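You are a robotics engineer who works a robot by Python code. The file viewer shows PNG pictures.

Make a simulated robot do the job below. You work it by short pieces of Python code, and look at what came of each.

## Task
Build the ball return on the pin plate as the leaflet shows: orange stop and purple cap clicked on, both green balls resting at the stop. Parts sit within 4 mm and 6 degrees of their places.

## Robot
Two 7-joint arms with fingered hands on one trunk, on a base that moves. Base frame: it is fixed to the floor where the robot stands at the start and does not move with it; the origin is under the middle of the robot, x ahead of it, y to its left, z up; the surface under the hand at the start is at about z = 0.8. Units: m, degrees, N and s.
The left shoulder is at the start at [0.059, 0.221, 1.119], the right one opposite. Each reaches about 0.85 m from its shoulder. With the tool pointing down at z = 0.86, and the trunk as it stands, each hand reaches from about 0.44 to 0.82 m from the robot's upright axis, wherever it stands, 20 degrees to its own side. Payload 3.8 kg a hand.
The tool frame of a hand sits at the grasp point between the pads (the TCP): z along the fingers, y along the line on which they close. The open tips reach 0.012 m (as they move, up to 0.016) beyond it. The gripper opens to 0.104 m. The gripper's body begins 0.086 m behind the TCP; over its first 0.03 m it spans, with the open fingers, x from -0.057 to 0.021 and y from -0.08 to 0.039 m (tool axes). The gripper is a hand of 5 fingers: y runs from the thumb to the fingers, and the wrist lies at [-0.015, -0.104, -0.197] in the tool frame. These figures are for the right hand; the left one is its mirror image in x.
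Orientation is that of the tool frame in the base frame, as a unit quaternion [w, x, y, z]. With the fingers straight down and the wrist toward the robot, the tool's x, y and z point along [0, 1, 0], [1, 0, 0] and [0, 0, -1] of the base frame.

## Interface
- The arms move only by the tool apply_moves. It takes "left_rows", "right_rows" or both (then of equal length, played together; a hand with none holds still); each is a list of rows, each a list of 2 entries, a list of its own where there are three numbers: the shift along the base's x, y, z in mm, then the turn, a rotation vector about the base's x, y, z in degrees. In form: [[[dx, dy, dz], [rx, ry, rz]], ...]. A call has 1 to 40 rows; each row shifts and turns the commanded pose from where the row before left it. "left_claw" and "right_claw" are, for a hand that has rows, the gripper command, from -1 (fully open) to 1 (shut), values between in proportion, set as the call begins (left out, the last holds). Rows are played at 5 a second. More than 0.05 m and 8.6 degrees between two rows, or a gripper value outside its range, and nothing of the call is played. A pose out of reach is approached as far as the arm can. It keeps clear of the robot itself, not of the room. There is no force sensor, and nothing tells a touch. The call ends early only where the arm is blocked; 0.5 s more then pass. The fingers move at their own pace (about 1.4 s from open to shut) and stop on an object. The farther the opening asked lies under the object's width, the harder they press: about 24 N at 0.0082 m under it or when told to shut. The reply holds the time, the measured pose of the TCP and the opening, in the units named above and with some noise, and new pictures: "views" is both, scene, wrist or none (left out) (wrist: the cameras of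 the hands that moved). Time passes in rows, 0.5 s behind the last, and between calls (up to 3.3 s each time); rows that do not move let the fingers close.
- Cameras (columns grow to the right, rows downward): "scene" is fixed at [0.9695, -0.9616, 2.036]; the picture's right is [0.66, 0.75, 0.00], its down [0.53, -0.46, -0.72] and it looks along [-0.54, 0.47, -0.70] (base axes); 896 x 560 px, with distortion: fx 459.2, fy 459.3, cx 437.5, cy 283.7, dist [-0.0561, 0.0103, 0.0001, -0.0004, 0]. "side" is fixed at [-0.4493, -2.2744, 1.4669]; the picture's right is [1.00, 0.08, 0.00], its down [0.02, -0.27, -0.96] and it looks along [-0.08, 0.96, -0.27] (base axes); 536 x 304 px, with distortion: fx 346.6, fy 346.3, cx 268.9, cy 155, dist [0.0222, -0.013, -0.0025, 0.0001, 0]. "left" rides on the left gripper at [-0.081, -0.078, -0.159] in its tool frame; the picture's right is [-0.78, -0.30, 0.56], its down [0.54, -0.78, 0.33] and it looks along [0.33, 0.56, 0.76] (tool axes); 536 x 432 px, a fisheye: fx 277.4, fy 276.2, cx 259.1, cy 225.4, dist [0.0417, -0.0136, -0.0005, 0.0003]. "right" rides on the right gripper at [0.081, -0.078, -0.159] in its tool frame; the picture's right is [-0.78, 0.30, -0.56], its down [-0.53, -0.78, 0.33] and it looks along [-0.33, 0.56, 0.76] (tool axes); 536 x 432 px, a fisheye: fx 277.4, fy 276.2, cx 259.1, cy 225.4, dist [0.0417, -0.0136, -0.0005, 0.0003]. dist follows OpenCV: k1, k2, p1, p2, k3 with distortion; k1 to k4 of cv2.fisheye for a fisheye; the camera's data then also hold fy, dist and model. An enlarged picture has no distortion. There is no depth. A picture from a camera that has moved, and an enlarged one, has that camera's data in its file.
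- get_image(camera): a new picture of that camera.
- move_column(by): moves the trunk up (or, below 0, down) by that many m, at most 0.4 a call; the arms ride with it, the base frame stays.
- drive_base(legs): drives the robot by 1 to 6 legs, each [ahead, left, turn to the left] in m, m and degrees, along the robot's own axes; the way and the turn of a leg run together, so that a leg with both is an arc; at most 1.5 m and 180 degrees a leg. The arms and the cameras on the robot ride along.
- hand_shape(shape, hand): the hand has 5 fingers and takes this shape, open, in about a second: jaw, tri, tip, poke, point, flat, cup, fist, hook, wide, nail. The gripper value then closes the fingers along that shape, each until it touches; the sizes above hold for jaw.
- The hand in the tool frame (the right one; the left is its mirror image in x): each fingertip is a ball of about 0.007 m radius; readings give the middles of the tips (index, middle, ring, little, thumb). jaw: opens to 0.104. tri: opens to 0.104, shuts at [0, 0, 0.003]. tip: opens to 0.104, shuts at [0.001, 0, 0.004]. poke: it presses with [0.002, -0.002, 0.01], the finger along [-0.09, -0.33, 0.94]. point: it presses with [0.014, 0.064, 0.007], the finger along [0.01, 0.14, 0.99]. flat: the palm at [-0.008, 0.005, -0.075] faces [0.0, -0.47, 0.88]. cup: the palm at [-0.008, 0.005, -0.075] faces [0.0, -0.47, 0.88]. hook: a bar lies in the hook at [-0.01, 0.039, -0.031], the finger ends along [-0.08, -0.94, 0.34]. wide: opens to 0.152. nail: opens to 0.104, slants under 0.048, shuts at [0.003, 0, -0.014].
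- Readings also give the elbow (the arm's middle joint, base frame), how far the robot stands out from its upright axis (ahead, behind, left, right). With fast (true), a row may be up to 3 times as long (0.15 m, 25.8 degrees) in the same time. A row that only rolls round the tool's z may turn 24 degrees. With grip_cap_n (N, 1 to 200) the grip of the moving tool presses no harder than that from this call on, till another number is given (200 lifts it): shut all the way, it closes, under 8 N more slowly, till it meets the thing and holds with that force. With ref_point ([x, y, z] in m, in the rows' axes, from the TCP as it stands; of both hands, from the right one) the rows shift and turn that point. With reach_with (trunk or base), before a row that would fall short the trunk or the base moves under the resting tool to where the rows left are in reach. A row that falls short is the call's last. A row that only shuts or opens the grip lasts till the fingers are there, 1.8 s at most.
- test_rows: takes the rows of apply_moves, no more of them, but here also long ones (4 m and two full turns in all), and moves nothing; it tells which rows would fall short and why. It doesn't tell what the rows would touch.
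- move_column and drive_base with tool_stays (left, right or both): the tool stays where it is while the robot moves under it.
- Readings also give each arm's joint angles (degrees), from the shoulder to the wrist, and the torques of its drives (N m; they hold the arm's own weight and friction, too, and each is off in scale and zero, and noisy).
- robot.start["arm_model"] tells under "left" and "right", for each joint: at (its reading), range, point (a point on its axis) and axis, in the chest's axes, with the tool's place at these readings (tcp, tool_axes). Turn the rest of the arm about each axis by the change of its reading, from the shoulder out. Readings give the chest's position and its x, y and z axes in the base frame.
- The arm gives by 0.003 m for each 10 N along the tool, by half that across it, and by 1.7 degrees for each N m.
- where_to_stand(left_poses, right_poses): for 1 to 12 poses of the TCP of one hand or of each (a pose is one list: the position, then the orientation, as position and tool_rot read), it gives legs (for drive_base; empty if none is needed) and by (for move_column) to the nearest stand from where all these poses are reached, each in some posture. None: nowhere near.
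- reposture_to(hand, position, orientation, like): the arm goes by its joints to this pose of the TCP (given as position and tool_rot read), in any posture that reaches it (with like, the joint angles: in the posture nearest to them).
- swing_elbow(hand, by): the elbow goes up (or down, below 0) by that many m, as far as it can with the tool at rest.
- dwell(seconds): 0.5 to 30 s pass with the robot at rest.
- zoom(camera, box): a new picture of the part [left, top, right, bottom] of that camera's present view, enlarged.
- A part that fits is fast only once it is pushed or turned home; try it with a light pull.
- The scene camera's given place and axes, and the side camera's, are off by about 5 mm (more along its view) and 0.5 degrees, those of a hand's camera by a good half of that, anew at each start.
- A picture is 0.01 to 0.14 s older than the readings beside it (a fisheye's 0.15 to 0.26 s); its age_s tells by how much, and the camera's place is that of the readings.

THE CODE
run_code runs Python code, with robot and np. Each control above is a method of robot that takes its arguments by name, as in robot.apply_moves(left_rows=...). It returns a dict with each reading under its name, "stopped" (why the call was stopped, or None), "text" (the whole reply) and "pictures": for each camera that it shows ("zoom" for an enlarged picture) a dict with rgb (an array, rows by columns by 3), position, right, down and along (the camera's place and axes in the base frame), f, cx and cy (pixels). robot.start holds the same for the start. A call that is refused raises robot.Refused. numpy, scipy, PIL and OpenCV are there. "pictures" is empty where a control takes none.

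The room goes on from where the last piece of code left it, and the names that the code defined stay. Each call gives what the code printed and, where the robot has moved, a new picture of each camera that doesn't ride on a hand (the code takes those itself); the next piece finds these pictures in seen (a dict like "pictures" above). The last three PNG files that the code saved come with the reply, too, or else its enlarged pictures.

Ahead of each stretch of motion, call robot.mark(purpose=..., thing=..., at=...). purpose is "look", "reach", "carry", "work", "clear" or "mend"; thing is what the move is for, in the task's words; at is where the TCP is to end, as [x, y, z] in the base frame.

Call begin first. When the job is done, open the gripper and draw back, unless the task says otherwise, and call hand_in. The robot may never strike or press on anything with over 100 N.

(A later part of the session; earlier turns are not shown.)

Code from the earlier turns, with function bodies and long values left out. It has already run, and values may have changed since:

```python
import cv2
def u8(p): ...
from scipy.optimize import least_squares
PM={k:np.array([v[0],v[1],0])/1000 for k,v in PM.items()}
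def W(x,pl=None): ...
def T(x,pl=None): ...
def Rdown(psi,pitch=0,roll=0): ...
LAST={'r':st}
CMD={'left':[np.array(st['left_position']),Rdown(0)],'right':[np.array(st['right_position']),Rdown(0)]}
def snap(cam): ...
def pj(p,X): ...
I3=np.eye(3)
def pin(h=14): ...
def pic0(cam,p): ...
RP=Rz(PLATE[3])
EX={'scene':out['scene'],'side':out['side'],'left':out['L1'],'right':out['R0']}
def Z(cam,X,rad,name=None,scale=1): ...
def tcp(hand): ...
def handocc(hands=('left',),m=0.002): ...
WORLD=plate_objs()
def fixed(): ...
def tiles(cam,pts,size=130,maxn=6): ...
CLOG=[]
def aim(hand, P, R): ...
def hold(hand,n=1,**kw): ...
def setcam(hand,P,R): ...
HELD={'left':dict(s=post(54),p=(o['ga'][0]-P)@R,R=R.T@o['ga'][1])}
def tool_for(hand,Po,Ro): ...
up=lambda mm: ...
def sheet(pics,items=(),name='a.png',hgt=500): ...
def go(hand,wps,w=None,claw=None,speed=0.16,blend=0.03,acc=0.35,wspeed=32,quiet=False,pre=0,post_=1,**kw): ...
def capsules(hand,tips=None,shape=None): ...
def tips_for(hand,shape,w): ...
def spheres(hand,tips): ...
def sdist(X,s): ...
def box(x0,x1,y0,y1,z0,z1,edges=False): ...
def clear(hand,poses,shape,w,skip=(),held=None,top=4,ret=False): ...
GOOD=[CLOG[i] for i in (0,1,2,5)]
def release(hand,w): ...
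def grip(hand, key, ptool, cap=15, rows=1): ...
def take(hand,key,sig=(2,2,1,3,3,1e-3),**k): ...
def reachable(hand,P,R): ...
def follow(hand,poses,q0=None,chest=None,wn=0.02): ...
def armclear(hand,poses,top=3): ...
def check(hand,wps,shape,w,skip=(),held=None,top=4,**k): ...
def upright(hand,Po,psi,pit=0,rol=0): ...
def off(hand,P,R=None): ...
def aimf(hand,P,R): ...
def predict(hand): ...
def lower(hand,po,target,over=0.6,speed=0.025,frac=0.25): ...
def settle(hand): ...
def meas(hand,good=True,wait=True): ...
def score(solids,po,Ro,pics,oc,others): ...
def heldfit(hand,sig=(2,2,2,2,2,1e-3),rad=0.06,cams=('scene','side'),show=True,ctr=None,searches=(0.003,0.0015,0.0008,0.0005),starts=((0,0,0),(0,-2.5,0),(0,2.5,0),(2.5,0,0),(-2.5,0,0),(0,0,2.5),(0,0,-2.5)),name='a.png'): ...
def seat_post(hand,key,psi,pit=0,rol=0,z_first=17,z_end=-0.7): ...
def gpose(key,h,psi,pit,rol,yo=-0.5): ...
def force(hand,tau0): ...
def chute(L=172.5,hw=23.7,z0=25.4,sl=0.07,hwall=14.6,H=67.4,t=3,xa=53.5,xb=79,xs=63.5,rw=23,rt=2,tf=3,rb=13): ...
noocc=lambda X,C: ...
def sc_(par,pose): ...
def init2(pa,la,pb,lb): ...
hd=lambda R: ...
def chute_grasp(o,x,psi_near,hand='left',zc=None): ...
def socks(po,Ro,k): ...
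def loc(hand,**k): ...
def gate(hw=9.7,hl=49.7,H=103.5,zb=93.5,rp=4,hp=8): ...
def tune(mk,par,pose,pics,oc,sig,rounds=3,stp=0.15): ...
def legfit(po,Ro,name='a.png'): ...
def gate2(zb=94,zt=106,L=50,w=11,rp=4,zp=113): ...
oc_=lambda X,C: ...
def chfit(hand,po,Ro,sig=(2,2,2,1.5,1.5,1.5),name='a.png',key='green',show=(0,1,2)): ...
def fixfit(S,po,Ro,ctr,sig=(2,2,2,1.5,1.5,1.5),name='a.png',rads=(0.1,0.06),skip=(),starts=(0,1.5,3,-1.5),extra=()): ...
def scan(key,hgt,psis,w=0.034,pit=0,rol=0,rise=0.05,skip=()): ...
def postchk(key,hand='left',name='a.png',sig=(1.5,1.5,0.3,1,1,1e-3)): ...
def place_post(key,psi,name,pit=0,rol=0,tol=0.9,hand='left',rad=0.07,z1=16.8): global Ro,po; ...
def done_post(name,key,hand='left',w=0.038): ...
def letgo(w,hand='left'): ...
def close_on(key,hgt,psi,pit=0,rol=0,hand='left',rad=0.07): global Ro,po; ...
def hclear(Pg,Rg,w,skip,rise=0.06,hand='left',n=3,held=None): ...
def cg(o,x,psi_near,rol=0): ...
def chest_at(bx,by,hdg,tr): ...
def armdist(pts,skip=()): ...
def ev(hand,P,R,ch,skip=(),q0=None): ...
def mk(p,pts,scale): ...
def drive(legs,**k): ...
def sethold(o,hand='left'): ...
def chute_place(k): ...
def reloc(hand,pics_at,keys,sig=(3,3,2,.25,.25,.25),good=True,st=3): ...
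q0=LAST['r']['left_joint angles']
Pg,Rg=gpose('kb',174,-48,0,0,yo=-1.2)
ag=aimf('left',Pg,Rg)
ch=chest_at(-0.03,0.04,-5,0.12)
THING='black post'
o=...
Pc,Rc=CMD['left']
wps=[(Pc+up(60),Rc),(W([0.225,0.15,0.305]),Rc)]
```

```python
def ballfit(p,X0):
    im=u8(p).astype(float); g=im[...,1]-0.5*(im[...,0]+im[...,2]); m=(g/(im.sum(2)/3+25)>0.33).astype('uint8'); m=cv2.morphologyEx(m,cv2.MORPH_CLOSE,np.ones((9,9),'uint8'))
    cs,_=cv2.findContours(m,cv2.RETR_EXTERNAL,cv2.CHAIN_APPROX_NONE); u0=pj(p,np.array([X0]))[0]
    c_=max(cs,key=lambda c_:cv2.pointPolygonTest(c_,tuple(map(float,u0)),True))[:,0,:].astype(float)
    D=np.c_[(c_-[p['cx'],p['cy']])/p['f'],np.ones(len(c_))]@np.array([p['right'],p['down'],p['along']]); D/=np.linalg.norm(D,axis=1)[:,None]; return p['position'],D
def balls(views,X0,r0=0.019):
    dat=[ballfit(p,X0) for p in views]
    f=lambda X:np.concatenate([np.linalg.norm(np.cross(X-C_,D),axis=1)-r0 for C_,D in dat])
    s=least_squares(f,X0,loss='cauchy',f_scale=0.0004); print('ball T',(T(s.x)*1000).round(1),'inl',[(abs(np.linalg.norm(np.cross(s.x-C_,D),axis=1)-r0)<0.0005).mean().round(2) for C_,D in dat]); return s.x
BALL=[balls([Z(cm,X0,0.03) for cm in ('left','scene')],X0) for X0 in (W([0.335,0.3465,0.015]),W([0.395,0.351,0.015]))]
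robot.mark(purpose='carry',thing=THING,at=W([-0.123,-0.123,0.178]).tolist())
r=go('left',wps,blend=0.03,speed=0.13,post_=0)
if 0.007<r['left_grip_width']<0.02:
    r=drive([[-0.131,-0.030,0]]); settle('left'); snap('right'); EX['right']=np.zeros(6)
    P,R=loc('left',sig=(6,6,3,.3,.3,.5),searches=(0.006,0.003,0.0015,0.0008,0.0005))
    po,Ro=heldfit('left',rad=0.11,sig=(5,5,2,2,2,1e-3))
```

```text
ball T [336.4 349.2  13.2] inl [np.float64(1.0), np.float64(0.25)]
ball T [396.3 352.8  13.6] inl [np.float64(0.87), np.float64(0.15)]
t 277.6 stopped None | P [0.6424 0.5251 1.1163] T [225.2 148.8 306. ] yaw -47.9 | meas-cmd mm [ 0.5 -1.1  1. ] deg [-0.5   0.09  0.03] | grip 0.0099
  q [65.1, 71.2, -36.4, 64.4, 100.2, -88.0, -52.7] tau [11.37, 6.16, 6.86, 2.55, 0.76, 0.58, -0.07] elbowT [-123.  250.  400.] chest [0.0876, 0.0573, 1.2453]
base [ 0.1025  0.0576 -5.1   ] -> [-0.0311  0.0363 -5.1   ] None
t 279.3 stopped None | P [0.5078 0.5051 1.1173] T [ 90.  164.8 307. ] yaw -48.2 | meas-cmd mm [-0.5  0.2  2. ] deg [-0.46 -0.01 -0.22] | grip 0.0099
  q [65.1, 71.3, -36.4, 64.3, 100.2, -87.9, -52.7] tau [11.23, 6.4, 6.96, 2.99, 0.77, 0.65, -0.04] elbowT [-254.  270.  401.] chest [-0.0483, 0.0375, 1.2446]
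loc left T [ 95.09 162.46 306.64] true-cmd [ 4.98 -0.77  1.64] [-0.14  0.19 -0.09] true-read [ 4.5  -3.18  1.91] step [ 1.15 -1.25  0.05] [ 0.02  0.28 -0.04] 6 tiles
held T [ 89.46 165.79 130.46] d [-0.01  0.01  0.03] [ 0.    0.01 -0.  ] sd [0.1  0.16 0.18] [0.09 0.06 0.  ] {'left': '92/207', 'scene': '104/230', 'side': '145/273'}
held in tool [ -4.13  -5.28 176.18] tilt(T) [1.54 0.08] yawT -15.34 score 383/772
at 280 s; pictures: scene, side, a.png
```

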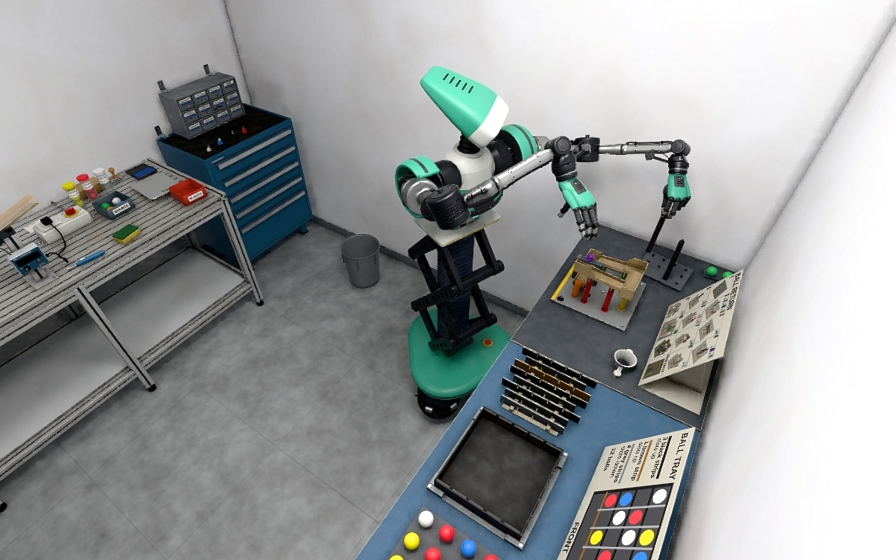

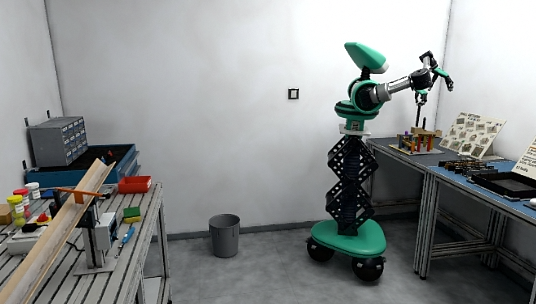

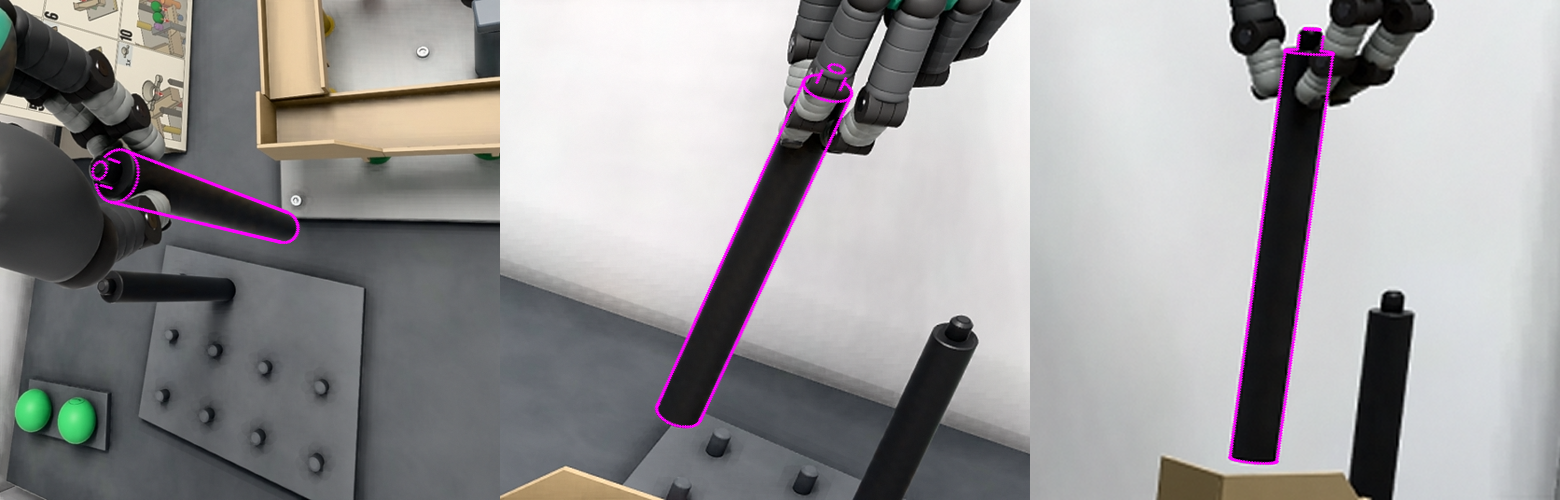

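```python
CMD['left'][0]=CMD['left'][0]+np.array([0.0022,0.001,0]); c_=list(CLOG[-1]); c_[3]=CMD['left'][0].copy(); CLOG[-1]=tuple(c_); GOOD.append(CLOG[-1])
Pc,Rc=CMD['left']; psi=-48
ah=aimf('left',*upright('left',W(PM['k2'])+up(23)+RP@[-0.004,-0.004,0],psi))
wps=[(W([0.04,0.07,0.34]),ah[1]),(W([0.0,-0.075,0.362]),ah[1]),(W([-0.025,-0.165,0.345]),ah[1]),(ah[0]+up(45)+RP@[-0.002,-0.022,0],ah[1]),ah]
ok=check('left',wps,'tri',0.012,held=HELD['left'],blend=0.04,top=8)
```

```text
clear: part-pin_k2 6.9 @1.00 [3, 1, 176]; part-CR 12.7 @1.00 [9, -5, 64]; hand-CR 16.7 @1.00 [0, -13, 2]; part-plate 21.4 @1.00 [-14, -5, 176]; part-CG 21.6 @0.08 [-7, 4, 176]; part-table 31.4 @1.00 [-14, -5, 176]; part-STOP 40.9 @1.00 [5, -10, 176]; part-CY 44.4 @0.17 [-7, 4, 176]
arm: [(71, 'wall'), (157, 'CR'), (210, 'CB')] end q [ 57.  76. -60. 134.  69. -56.  16.] elbowT [-275.  283.  389.] max err 0.0000 min margin 10
20 rows: every row is in reach
at 280 s; pictures: scene, side
```

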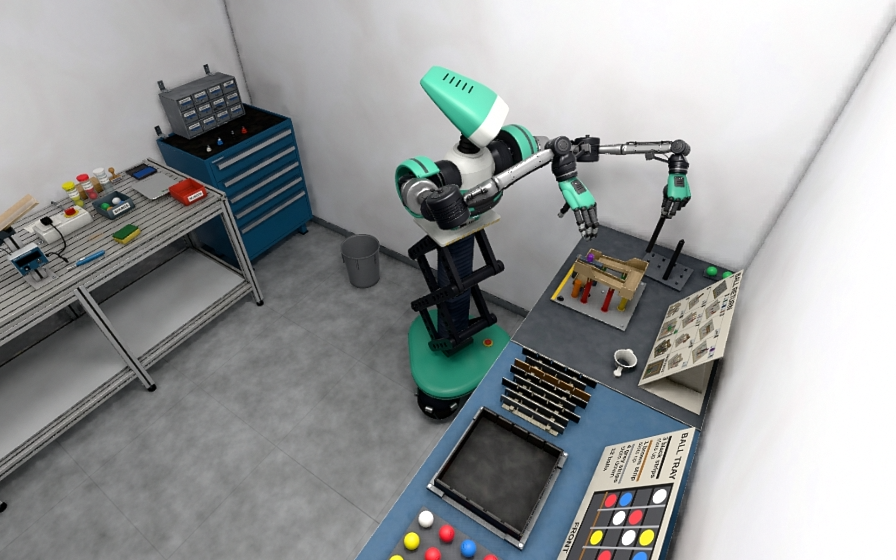

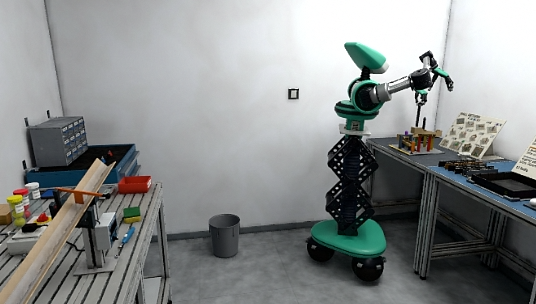

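```python
robot.mark(purpose='carry',thing=THING,at=upright('left',W(PM['k2']),psi)[0].tolist())
r=go('left',wps,blend=0.04,speed=0.14,post_=0)
P,R=meas('left')
po,Ro=heldfit('left',rad=0.11,name='c.png',sig=(4,4,2,2,2,1e-3)); d=(po-W(PM['k2']))@RP*1000; print('foot off',d.round(2))
```

```text
t 284.6 stopped None | P [0.3727 0.1675 1.0083] T [-128.9 -125.5  198. ] yaw -47.9 | meas-cmd mm [-1.6  1.1  0.4] deg [-0.43  0.19  0.01] | grip 0.0098
  q [46.5, 74.8, -49.1, 134.5, 68.8, -57.8, 14.3] tau [9.1, 4.72, 7.21, 2.0, -0.11, 0.8, -0.05] elbowT [-278.  287.  375.] chest [-0.0443, 0.0382, 1.2452]
loc left T [-127.44 -128.8   198.18] true-cmd [ 0.75 -1.76  0.53] [-0.29  0.17 -0.1 ] true-read [ 2.31 -2.93 -0.16] step [-1.56  0.44 -1.73] [-0.21  0.07 -0.03] 3 tiles
held T [-129.04 -126.2    22.57] d [-0.    0.04  0.02] [ 0.02  0.   -0.  ] sd [0.09 0.1  0.18] [0.07 0.08 0.  ] {'left': '137/241', 'scene': '113/192', 'side': '144/278'}
held in tool [ -4.6   -5.06 175.5 ] tilt(T) [0.37 0.16] yawT -15.32 score 414/755
foot off [-6.04 -3.2  22.57]
at 285 s; pictures: scene, side, c.png
```

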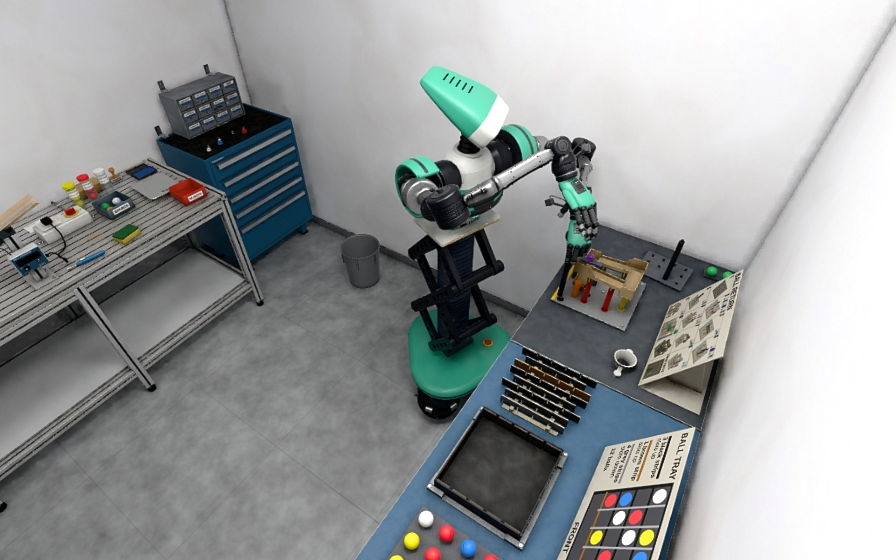

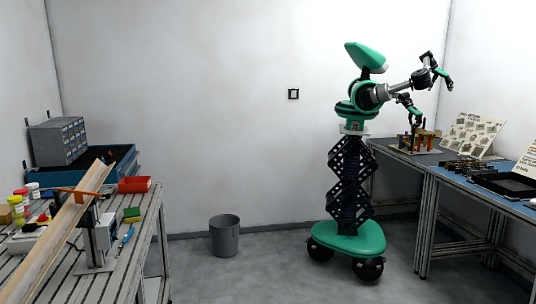

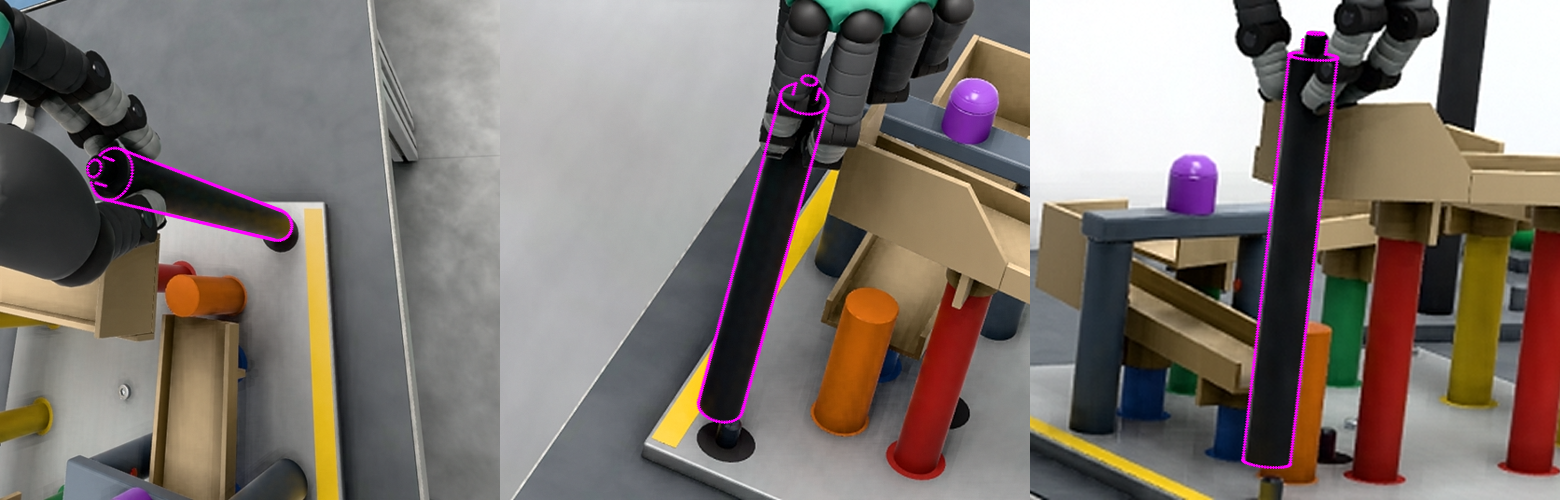

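```python
print(PM['k2'],PM['k1'],hclear(*upright('left',W(PM['k2']),psi),0.012,('pin_k2',)),hclear(*upright('left',W(PM['k2']),psi),0.036,('pin_k2',)))
place_post('k2',psi,'K2',rad=0.11,z1=17)
```

```text
[-0.123 -0.123  0.   ] [-0.047 -0.047  0.   ] [('CR', 11.3), ('R2', 81.4), ('STOP', 102.9)] [('CR', 16.1), ('R2', 84.0), ('STOP', 102.1)]
t 286.2 stopped None | P [0.3782 0.1717 1.0026] T [-122.5 -122.9  192.3] yaw -48.0 | meas-cmd mm [-0.1  1.4  0.3] deg [-0.27  0.05 -0.11] | grip 0.0098
  q [46.0, 74.9, -49.5, 133.5, 68.3, -57.0, 13.3] tau [8.61, 3.96, 7.08, 1.67, -0.23, 0.88, 0.0] elbowT [-280.  285.  374.] chest [-0.0443, 0.0383, 1.2451]
loc left T [-121.72 -126.15  192.39] true-cmd [ 1.55 -1.58  0.32] [-0.22  0.22 -0.08] true-read [ 1.64 -2.97  0.15] step [-0.52 -0.07 -0.93] [0.07 0.06 0.02] 3 tiles
held T [-122.66 -123.12   16.86] d [0.01 0.02 0.  ] [-0.   -0.01  0.  ] sd [0.09 0.13 0.18] [0.08 0.07 0.  ] {'left': '84/240', 'scene': '118/218', 'side': '123/278'}
held in tool [ -5.08  -4.93 175.42] tilt(T) [ 0.34 -0.01] yawT -15.28 score 392/752
foot off [ 0.34 -0.12 16.86]
t 288.1 stopped None | P [0.3757 0.1709 0.9863] T [-125.1 -123.   176. ] yaw -48.0 | meas-cmd mm [-2.2  0.6  1.6] deg [-0.27  0.05 -0.11] | grip 0.0098
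  q [44.1, 74.6, -50.7, 133.0, 65.8, -55.0, 13.4] tau [8.97, 4.93, 7.32, 2.01, -0.22, 0.76, -0.02] elbowT [-282.  284.  370.] chest [-0.0445, 0.0383, 1.2452]
loc left T [-122.11 -125.96  175.78] true-cmd [ 1.48 -1.53  1.36] [-0.23  0.21 -0.11] true-read [ 3.7  -2.19 -0.26] step [ 0.56  0.42 -0.38] [ 0.    0.01 -0.03] 3 tiles
force [ 1.6 -1.8 -0.2]
held T [-123.11 -122.93    0.07] d [-0.   -0.02  0.02] [-0.01 -0.   -0.  ] sd [0.1  0.12 0.23] [0.07 0.07 0.  ] {'left': '121/234', 'scene': '127/222', 'side': '117/274'}
held in tool [ -5.13  -5.01 175.59] tilt(T) [0.22 0.04] yawT -15.31 score 403/755
seated off [-0.11  0.07  0.07]
at 289 s; pictures: scene, side, b.png, a.png
```

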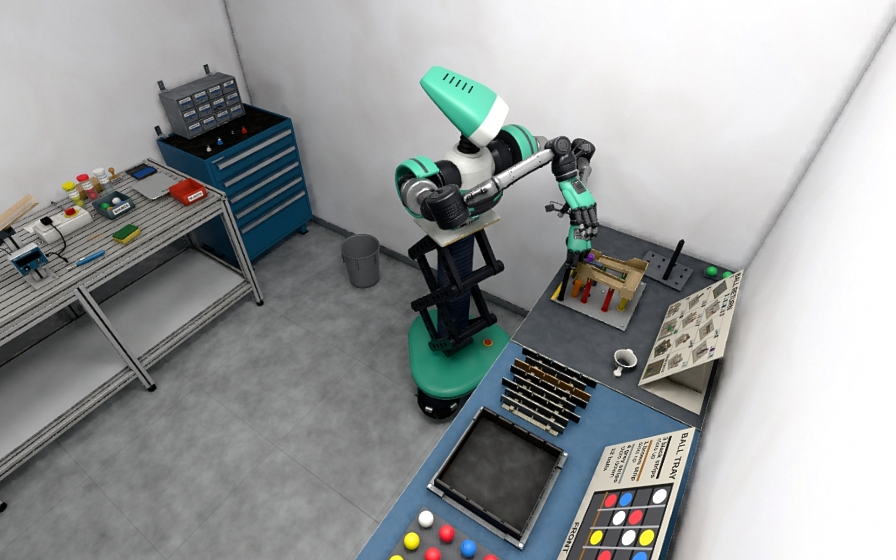

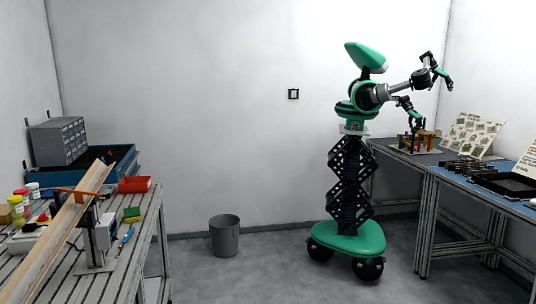

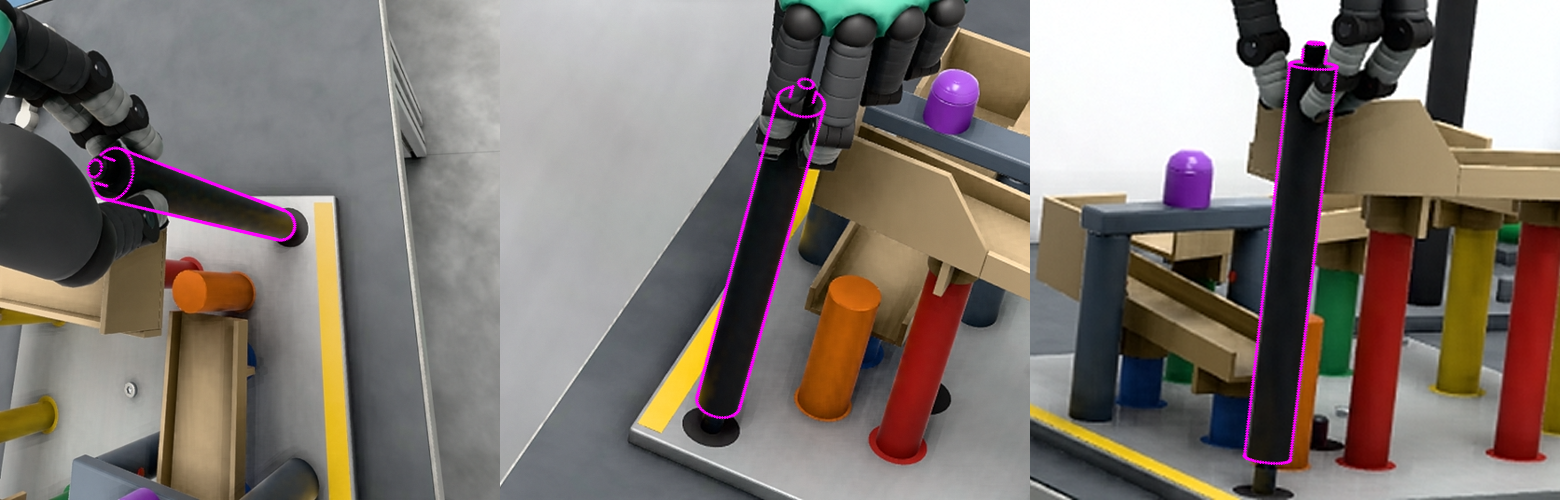

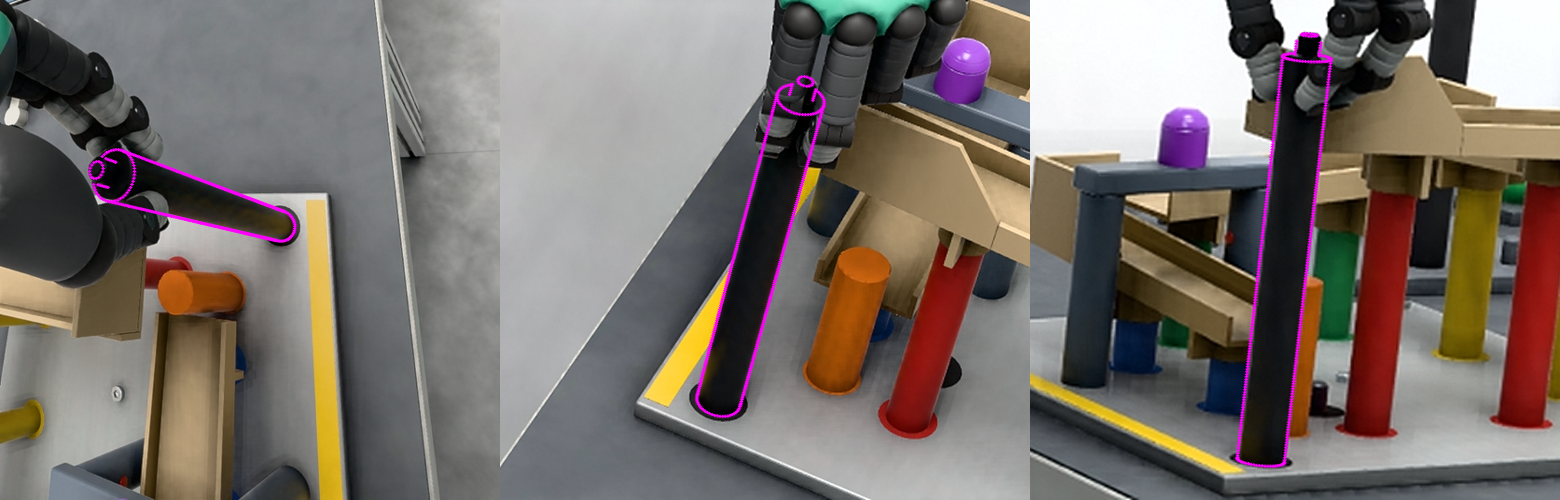

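```python
done_post('K2','k2'); Pc,Rc=CMD['left']
Pg,Rg=gpose('ka',174,5,0,0,yo=-1.2); ag=aimf('left',Pg,Rg); ag=(ag[0]+[0.001,-0.001,0],ag[1])
wps=[(Pc+up(65),Rc),(W([0.04,0.05,0.25]),Rdown(-20)),(ag[0]+up(55),ag[1]),(ag[0]+up(1),ag[1])]
ok=check('left',wps,'tri',0.040,blend=0.04,top=6)
if ok:
    letgo(0.040); robot.mark(purpose='reach',thing=THING,at=ag[0].tolist())
    r=go('left',wps,blend=0.04,speed=0.17,post_=0); P,R=meas('left'); oo=postchk('ka')
```

```text
clear: hand-K2 8.2 @0.00 [0, -27, 2]; hand-ka 9.3 @0.99 [0, -27, 2]; hand-CR 17.6 @0.00 [5, -36, -16]; hand-R2 83.0 @0.00 [9, 27, 4]; hand-CY 94.2 @0.35 [9, 27, 4]; hand-CG 99.4 @1.00 [0, -27, 2]
arm: [(50, 'wall'), (134, 'CR'), (146, 'K2')] end q [ 56.  66. -43.  58.  74. -56.  -5.] elbowT [-246.  252.  368.] max err 0.0000 min margin 10
21 rows: every row is in reach
t 294.8 stopped None | P [0.5845 0.5744 0.9872] T [182.2 211.6 176.9] yaw 4.9 | meas-cmd mm [-1.2 -0.7  0.5] deg [-0.26 -0.35 -0.12] | grip 0.0394
  q [56.1, 66.7, -43.7, 59.0, 75.1, -55.2, -4.6] tau [12.56, 7.22, 6.79, 2.39, 0.0, 0.84, -0.08] elbowT [-250.  257.  368.] chest [-0.0438, 0.0392, 1.2435]
loc left T [183.86 211.4  177.03] true-cmd [ 0.38 -0.46  0.58] [-0.21 -0.37  0.18] true-read [1.11 0.14 0.39] step [-1.95 -0.35 -0.46] [ 0.06 -0.49  0.24] 3 tiles
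ka T [184.15 212.97  -0.02] d [ 0.03  0.02 -0.02] [-0.04  0.07  0.  ] sd [0.07 0.11 0.13] [0.05 0.03 0.  ] {'left': '254/296', 'scene': '189/328', 'side': '56/209'}
post axis at tips in tool [1.7 0.2 3. ] height 174.0
at 295 s; pictures: scene, side, a.png
```

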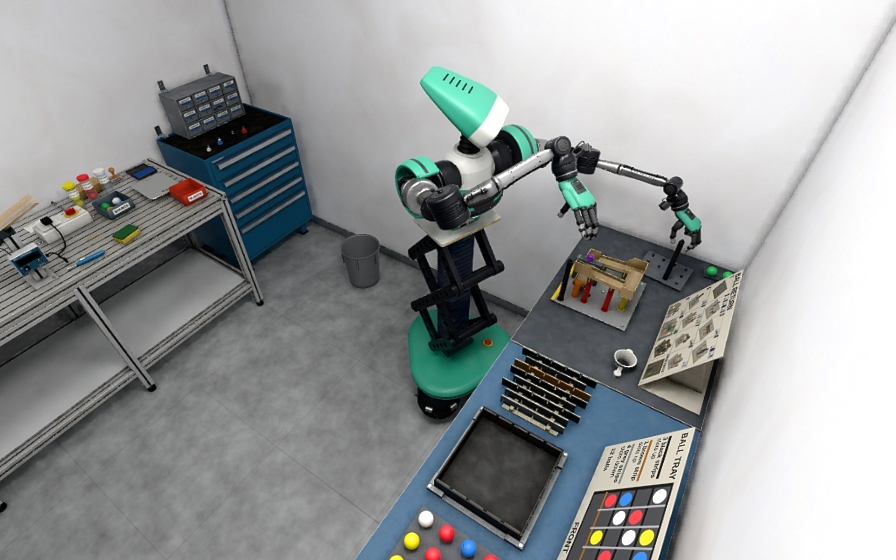

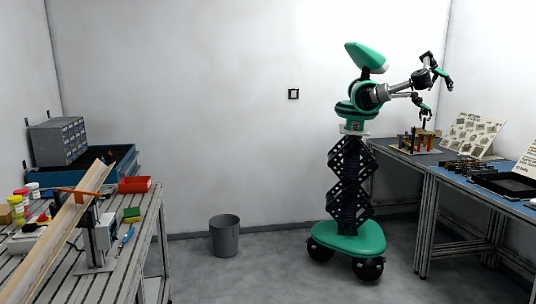

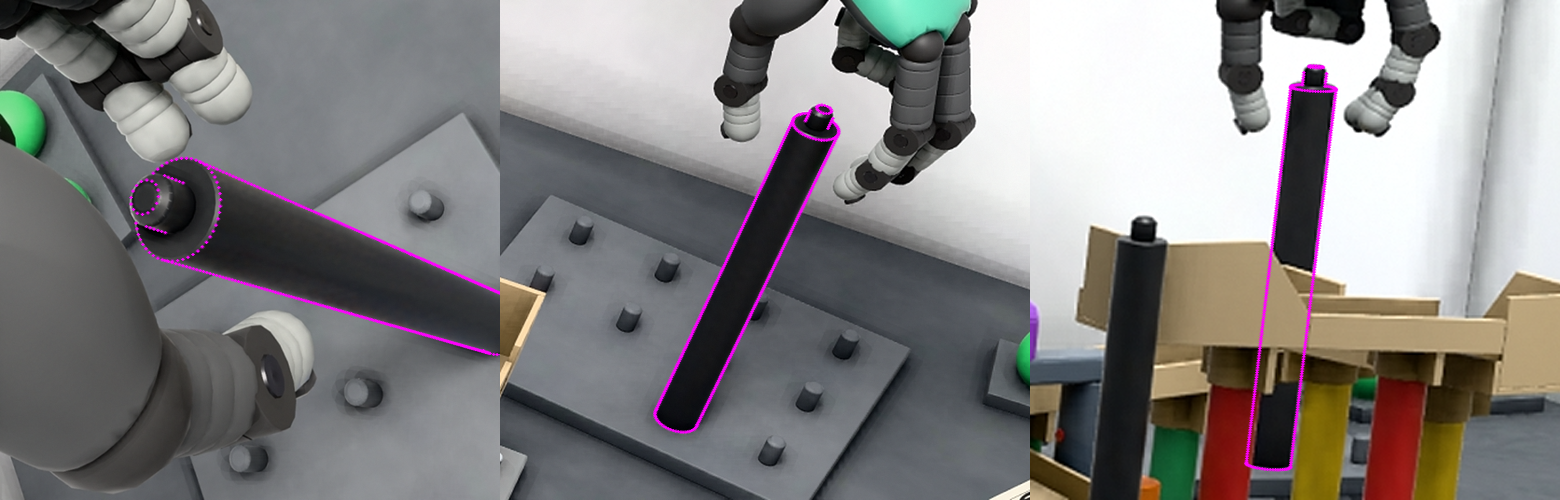

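```python
close_on('ka',174,5,rad=0.11)
Pc,Rc=CMD['left']; psi=-55
ah=aimf('left',*upright('left',W(PM['k1'])+up(23)+RP@[0.016,0.014,0],psi))
wps=[(Pc+up(60),Rc),(W([0.06,0.17,0.30]),Rdown(-15)),(W([0.0,0.06,0.31]),Rdown(-35)),(W([0.005,-0.012,0.285]),Rdown(-50)),(ah[0]+up(20)+RP@[0.012,0.008,0],ah[1]),ah]
ok=check('left',wps,'tri',0.012,held=HELD['left'],blend=0.03,top=9)
print(hclear(*upright('left',W(PM['k1']),psi),0.036,('pin_k1',),held=HELD['left'],n=6))
```

```text
t 296.7 stopped None | P [0.5861 0.5754 0.9877] T [184.1 212.1 177.4] yaw 4.9 | meas-cmd mm [-0.8 -1.5  1. ] deg [-0.39 -0.05  0.12] | grip 0.0119
  q [57.4, 65.6, -43.8, 57.1, 74.7, -56.4, -5.6] tau [11.82, 7.64, 6.54, 2.72, 0.14, 0.76, -0.06] elbowT [-243.  249.  367.] chest [-0.0439, 0.0392, 1.2434]
loc left T [185.87 211.86 177.54] true-cmd [ 0.98 -1.27  1.12] [-0.17 -0.55  0.06] true-read [1.82 0.22 0.11] step [ 0.11 -0.43  0.35] [ 0.05 -0.19 -0.11] 1 tiles
held T [184.11 210.63   0.71] d [0.03 0.02 0.01] [ 0.01 -0.01 -0.  ] sd [0.08 0.15 0.14] [0.08 0.04 0.  ] {'left': '147/266', 'scene': '148/293', 'side': '68/182'}
held in tool [ -1.62  -2.07 176.82] tilt(T) [0.04 0.49] yawT -15.22 score 403/756
[[-0.0088, 0.0088, 0.0048], [0.0088, 0.0114, 0.0041], [0.0251, -0.0073, -0.0557], [0.0357, -0.0078, -0.0619], [0.0006, -0.0199, 0.003]]
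clear: part-rack -0.5 @0.00 [5, 6, 177]; part-table 9.5 @0.00 [5, 6, 177]; part-pin_k1 11.2 @1.00 [-9, 4, 177]; part-CG 16.2 @0.51 [-2, 8, 177]; part-CB 18.3 @1.00 [-10, -7, 139]; part-plate 21.7 @1.00 [-12, -3, 177]; part-CR 22.5 @1.00 [-5, 7, 65]; part-GATE 24.1 @0.93 [0, -12, 139]; part-B1 33.4 @1.00 [-12, -3, 177]
arm: [(36, 'wall'), (173, 'CR'), (193, 'CB')] end q [ 44.  81. -44. 112.  97. -56. -26.] elbowT [-295.  299.  394.] max err 0.0000 min margin 32
19 rows: every row is in reach
[('plate', 0.0), ('CB', 3.5), ('CR', 4.5), ('table', 10.0), ('CR', 14.2), ('R2', 18.5)]
at 298 s; pictures: scene, side, a.png
```

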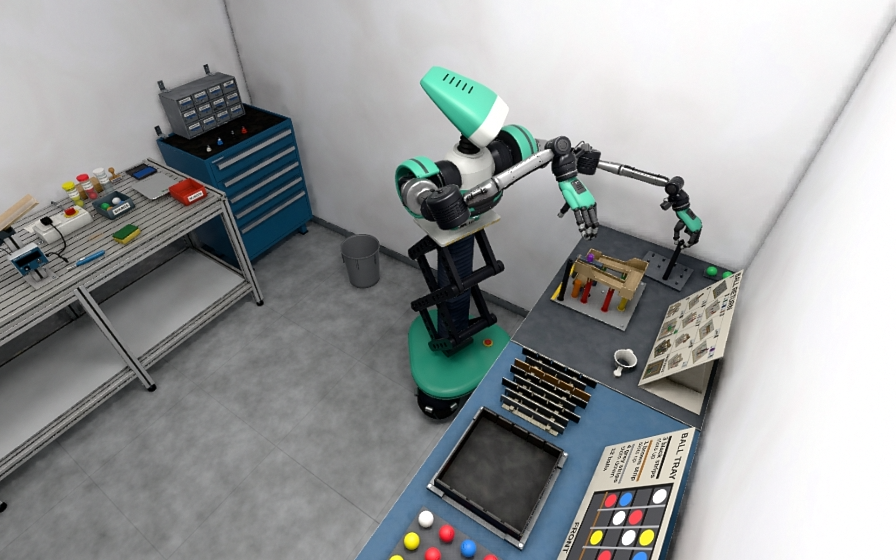

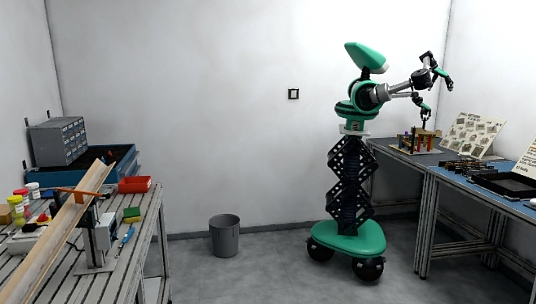

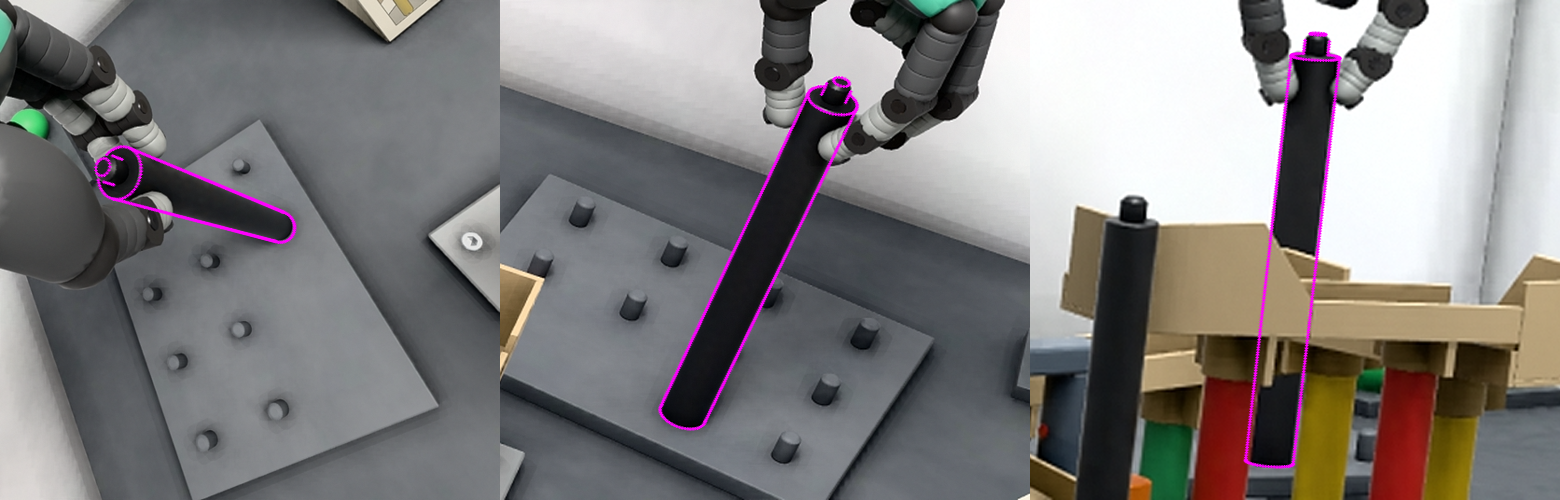

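```python
wps=[(Pc+up(60),Rc),(W([0.055,0.175,0.31]),Rdown(-15)),(W([0.0,0.06,0.32]),Rdown(-35)),(W([0.005,-0.012,0.29]),Rdown(-50)),(ah[0]+up(20)+RP@[0.012,0.008,0],ah[1]),ah]
robot.mark(purpose='carry',thing=THING,at=upright('left',W(PM['k1']),psi)[0].tolist())
r=go('left',wps,blend=0.03,speed=0.14,post_=0)
P,R=meas('left')
po,Ro=heldfit('left',rad=0.11,name='c.png',sig=(5,5,2,2,2,1e-3),starts=((0,0,0),(0,-3,0),(0,3,0),(3,0,0),(-3,0,0),(-3,-3,0),(-3,3,0))); d=(po-W(PM['k1']))@RP*1000; print('foot off',d.round(2))
```

```text
t 302.4 stopped None | P [0.439  0.2841 1.0077] T [-34.3 -30.3 197.4] yaw -54.7 | meas-cmd mm [-2.3 -0.2 -1.1] deg [-0.4   0.27  0.13] | grip 0.0084
  q [42.5, 80.4, -42.3, 111.7, 97.6, -56.2, -26.3] tau [10.18, 6.33, 8.6, 1.17, 0.35, 0.66, -0.09] elbowT [-296.  295.  397.] chest [-0.0455, 0.0397, 1.2474]
loc left T [-30.85 -33.45 199.21] true-cmd [ 1.87 -2.31  0.68] [-0.22  0.48  0.08] true-read [ 2.99 -1.67  1.77] step [0.19 1.2  0.55] [-0.12  0.32  0.21] 6 tiles
held T [-35.92 -32.85  22.19] d [-0.01  0.02 -0.02] [ 0.01  0.01 -0.  ] sd [0.11 0.15 0.22] [0.07 0.06 0.  ] {'left': '130/255', 'scene': '76/111', 'side': '79/163'}
held in tool [ -5.16  -2.47 177.  ] tilt(T) [1.35 0.36] yawT -74.88 score 298/543
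foot off [11.08 14.15 22.19]
at 303 s; pictures: scene, side, c.png
```

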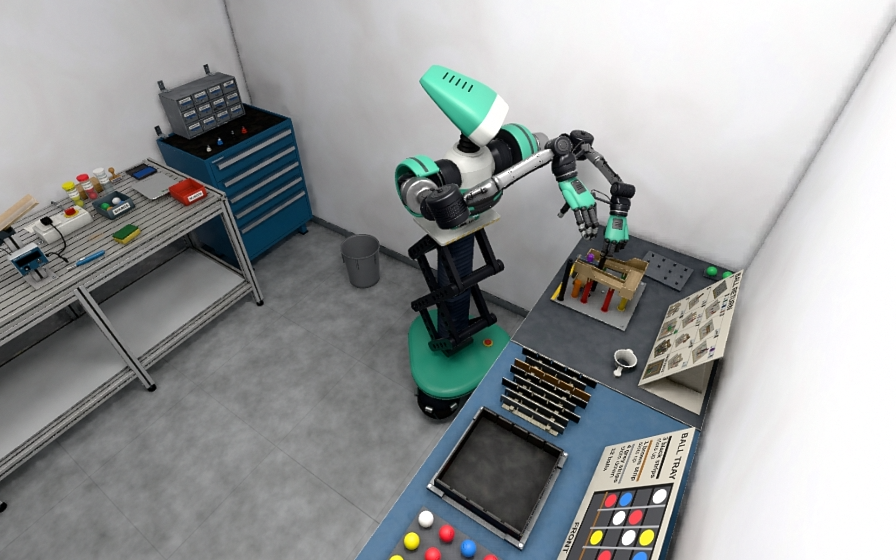

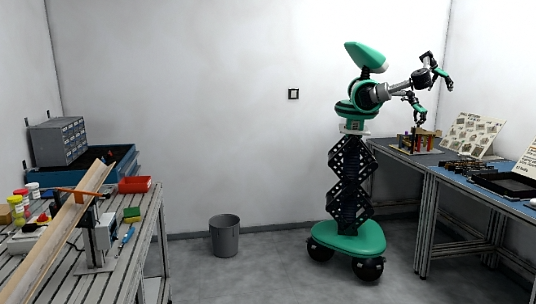

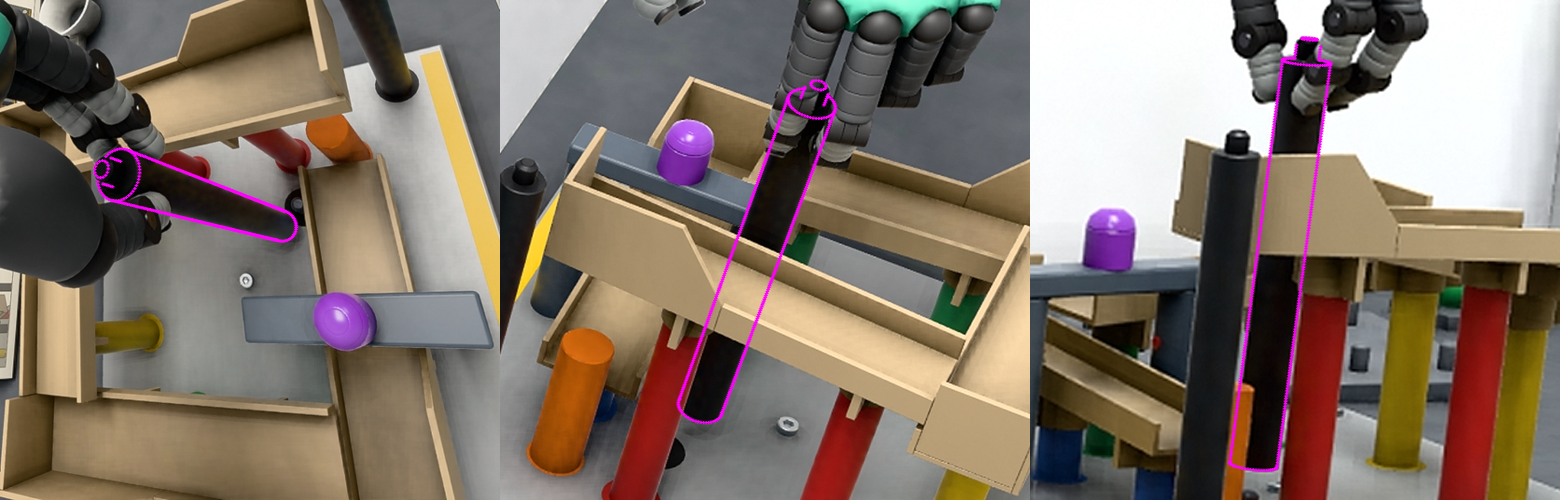

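```python
a=aim('left',*upright('left',W(PM['k1'])+up(17.5)+RP@[0.0005,0.0005,0],psi))
r=go('left',[a],speed=0.03,acc=0.2,wspeed=10,post_=0); P,R=meas('left')
po,Ro=heldfit('left',rad=0.11,name='c.png',starts=((0,0,0),(0,-1.5,0),(0,1.5,0),(1.5,0,0),(-1.5,0,0))); d=(po-W(PM['k1']))@RP*1000; print('foot off',d.round(2))
c=W(PM['k1'])+up(20); sheet([Z('left',c,0.03),Z('scene',c,0.03),Z('side',c,0.03)],[(HELD['left']['s'],po,Ro),(pin(14.5),W(PM['k1']),I3)],'b.png')
```

```text
t 304.1 stopped None | P [0.4304 0.2666 1.0044] T [-47.2 -45.  194.1] yaw -55.1 | meas-cmd mm [-0.5  0.4  0.2] deg [-0.21  0.21 -0.01] | grip 0.0091
  q [41.7, 80.9, -42.9, 116.3, 93.6, -53.8, -22.1] tau [8.78, 7.18, 8.02, 1.65, 0.34, 0.89, -0.08] elbowT [-302.  301.  394.] chest [-0.0455, 0.0396, 1.2474]
loc left T [-45.9  -47.71 195.12] true-cmd [ 1.47 -1.88  1.22] [-0.17  0.41  0.01] true-read [ 1.91 -2.48  0.98] step [-0.49  0.43  0.38] [0.01 0.01 0.01] 5 tiles
held T [-45.75 -47.32  17.94] d [ 0.01 -0.04  0.02] [-0.01 -0.01  0.  ] sd [0.12 0.14 0.23] [0.07 0.08 0.  ] {'left': '120/231', 'scene': '50/92', 'side': '67/158'}
held in tool [ -4.9   -0.89 177.11] tilt(T) [-0.08  0.33] yawT -75.17 score 267/495
foot off [ 1.25 -0.32 17.94]
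at 305 s; pictures: scene, side, c.png, b.png
```

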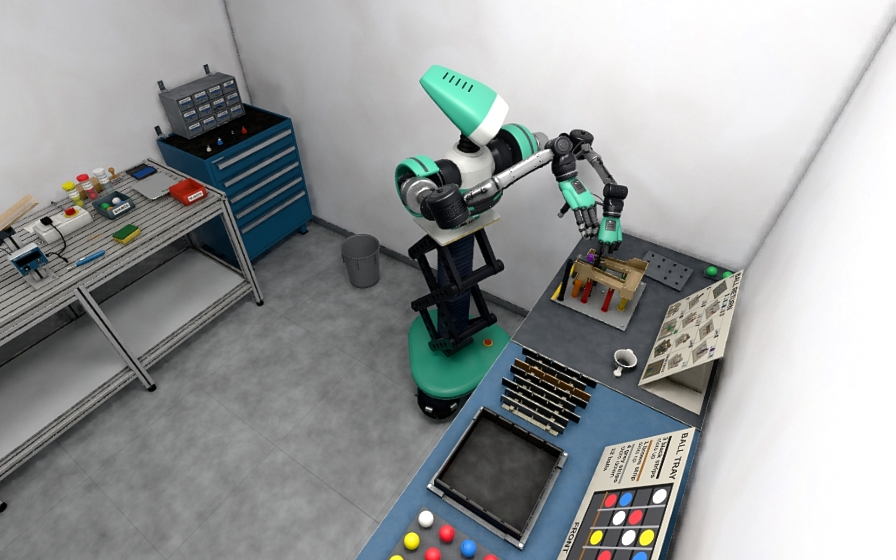

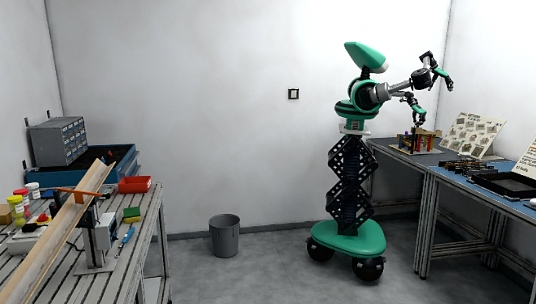

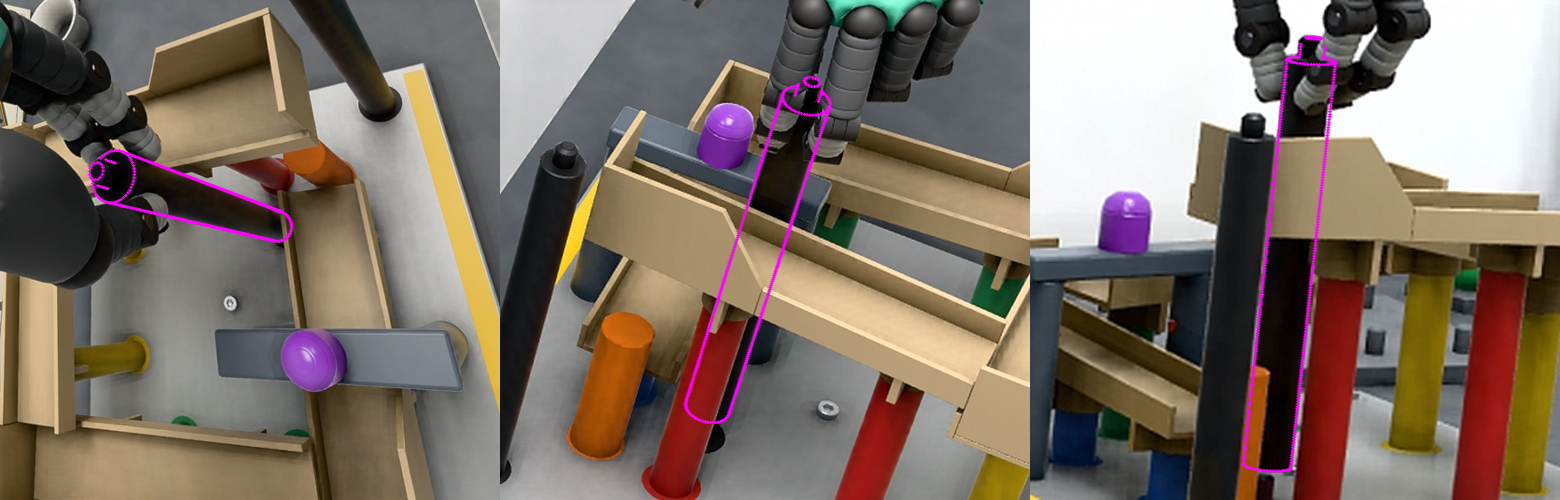

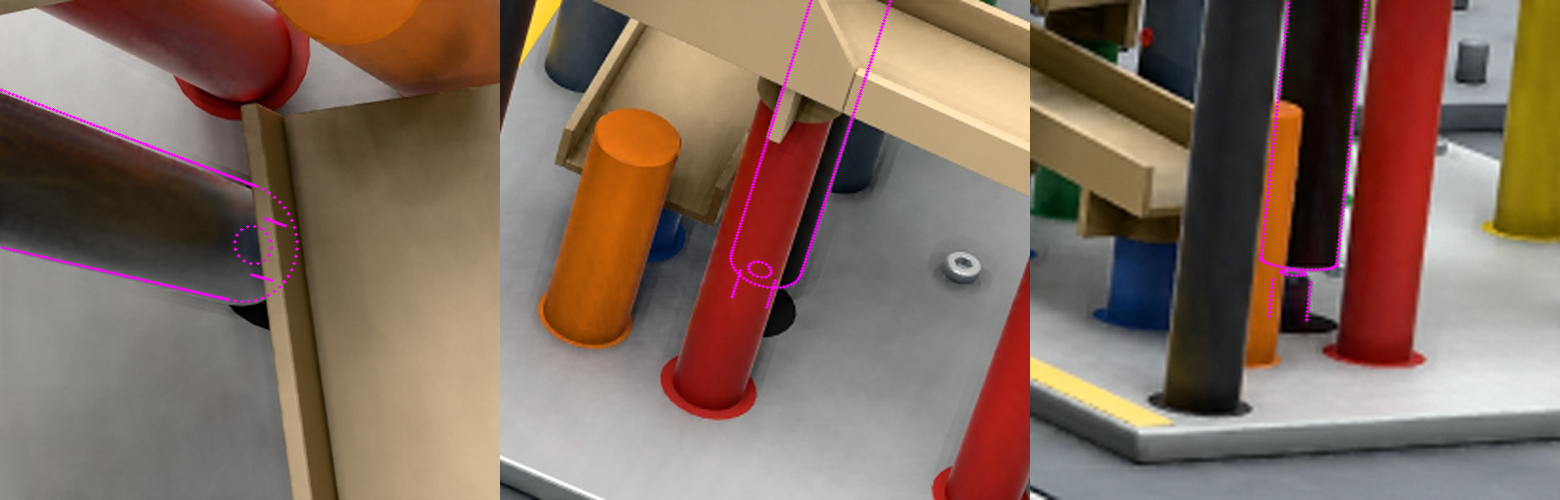

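```python
tau0=np.array(LAST['r']['left_joint torques'])
lower('left',po,W(PM['k1']),over=0.8,frac=0.07,speed=0.022); P,R=meas('left',good=False); print('force',force('left',tau0).round(1))
po,Ro=heldfit('left',rad=0.11,starts=((0,0,0),(0,0,2),(0,0,-2))); print('seated off',((po-W(PM['k1']))@RP*1000).round(2))
c=W(PM['k1'])+up(10); sheet([Z('left',c,0.03),Z('scene',c,0.03),Z('side',c,0.03)],[(HELD['left']['s'],po,Ro)],'b.png')
```

```text
t 306.1 stopped None | P [0.4279 0.2662 0.9875] T [-49.8 -44.7 177.2] yaw -55.0 | meas-cmd mm [-1.8  0.   2.1] deg [-0.54  0.1   0.12] | grip 0.0086
  q [39.9, 80.5, -44.0, 115.8, 92.3, -51.4, -22.7] tau [8.31, 6.38, 6.95, 1.55, 0.12, 0.36, 0.0] elbowT [-299.  299.  393.] chest [-0.0459, 0.0395, 1.2475]
loc left T [-46.58 -48.28 177.04] true-cmd [ 2.25 -2.59  1.88] [-0.27  0.25  0.02] true-read [ 3.9  -2.61 -0.2 ] step [ 1.18 -0.11 -0.19] [-0.11 -0.11  0.06] 6 tiles
force [ 1.7 -1.1  1.8]
held T [-45.8  -48.42   1.15] d [-0.02  0.03 -0.12] [0.02 0.01 0.  ] sd [0.22 0.17 0.29] [0.08 0.11 0.  ] {'left': '104/215', 'scene': '27/52', 'side': '51/124'}
held in tool [ -4.68  -0.68 175.83] tilt(T) [-0.52  0.68] yawT -75.15 score 202/469
seated off [ 1.2  -1.42  1.15]
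at 307 s; pictures: scene, side, a.png, b.png
```

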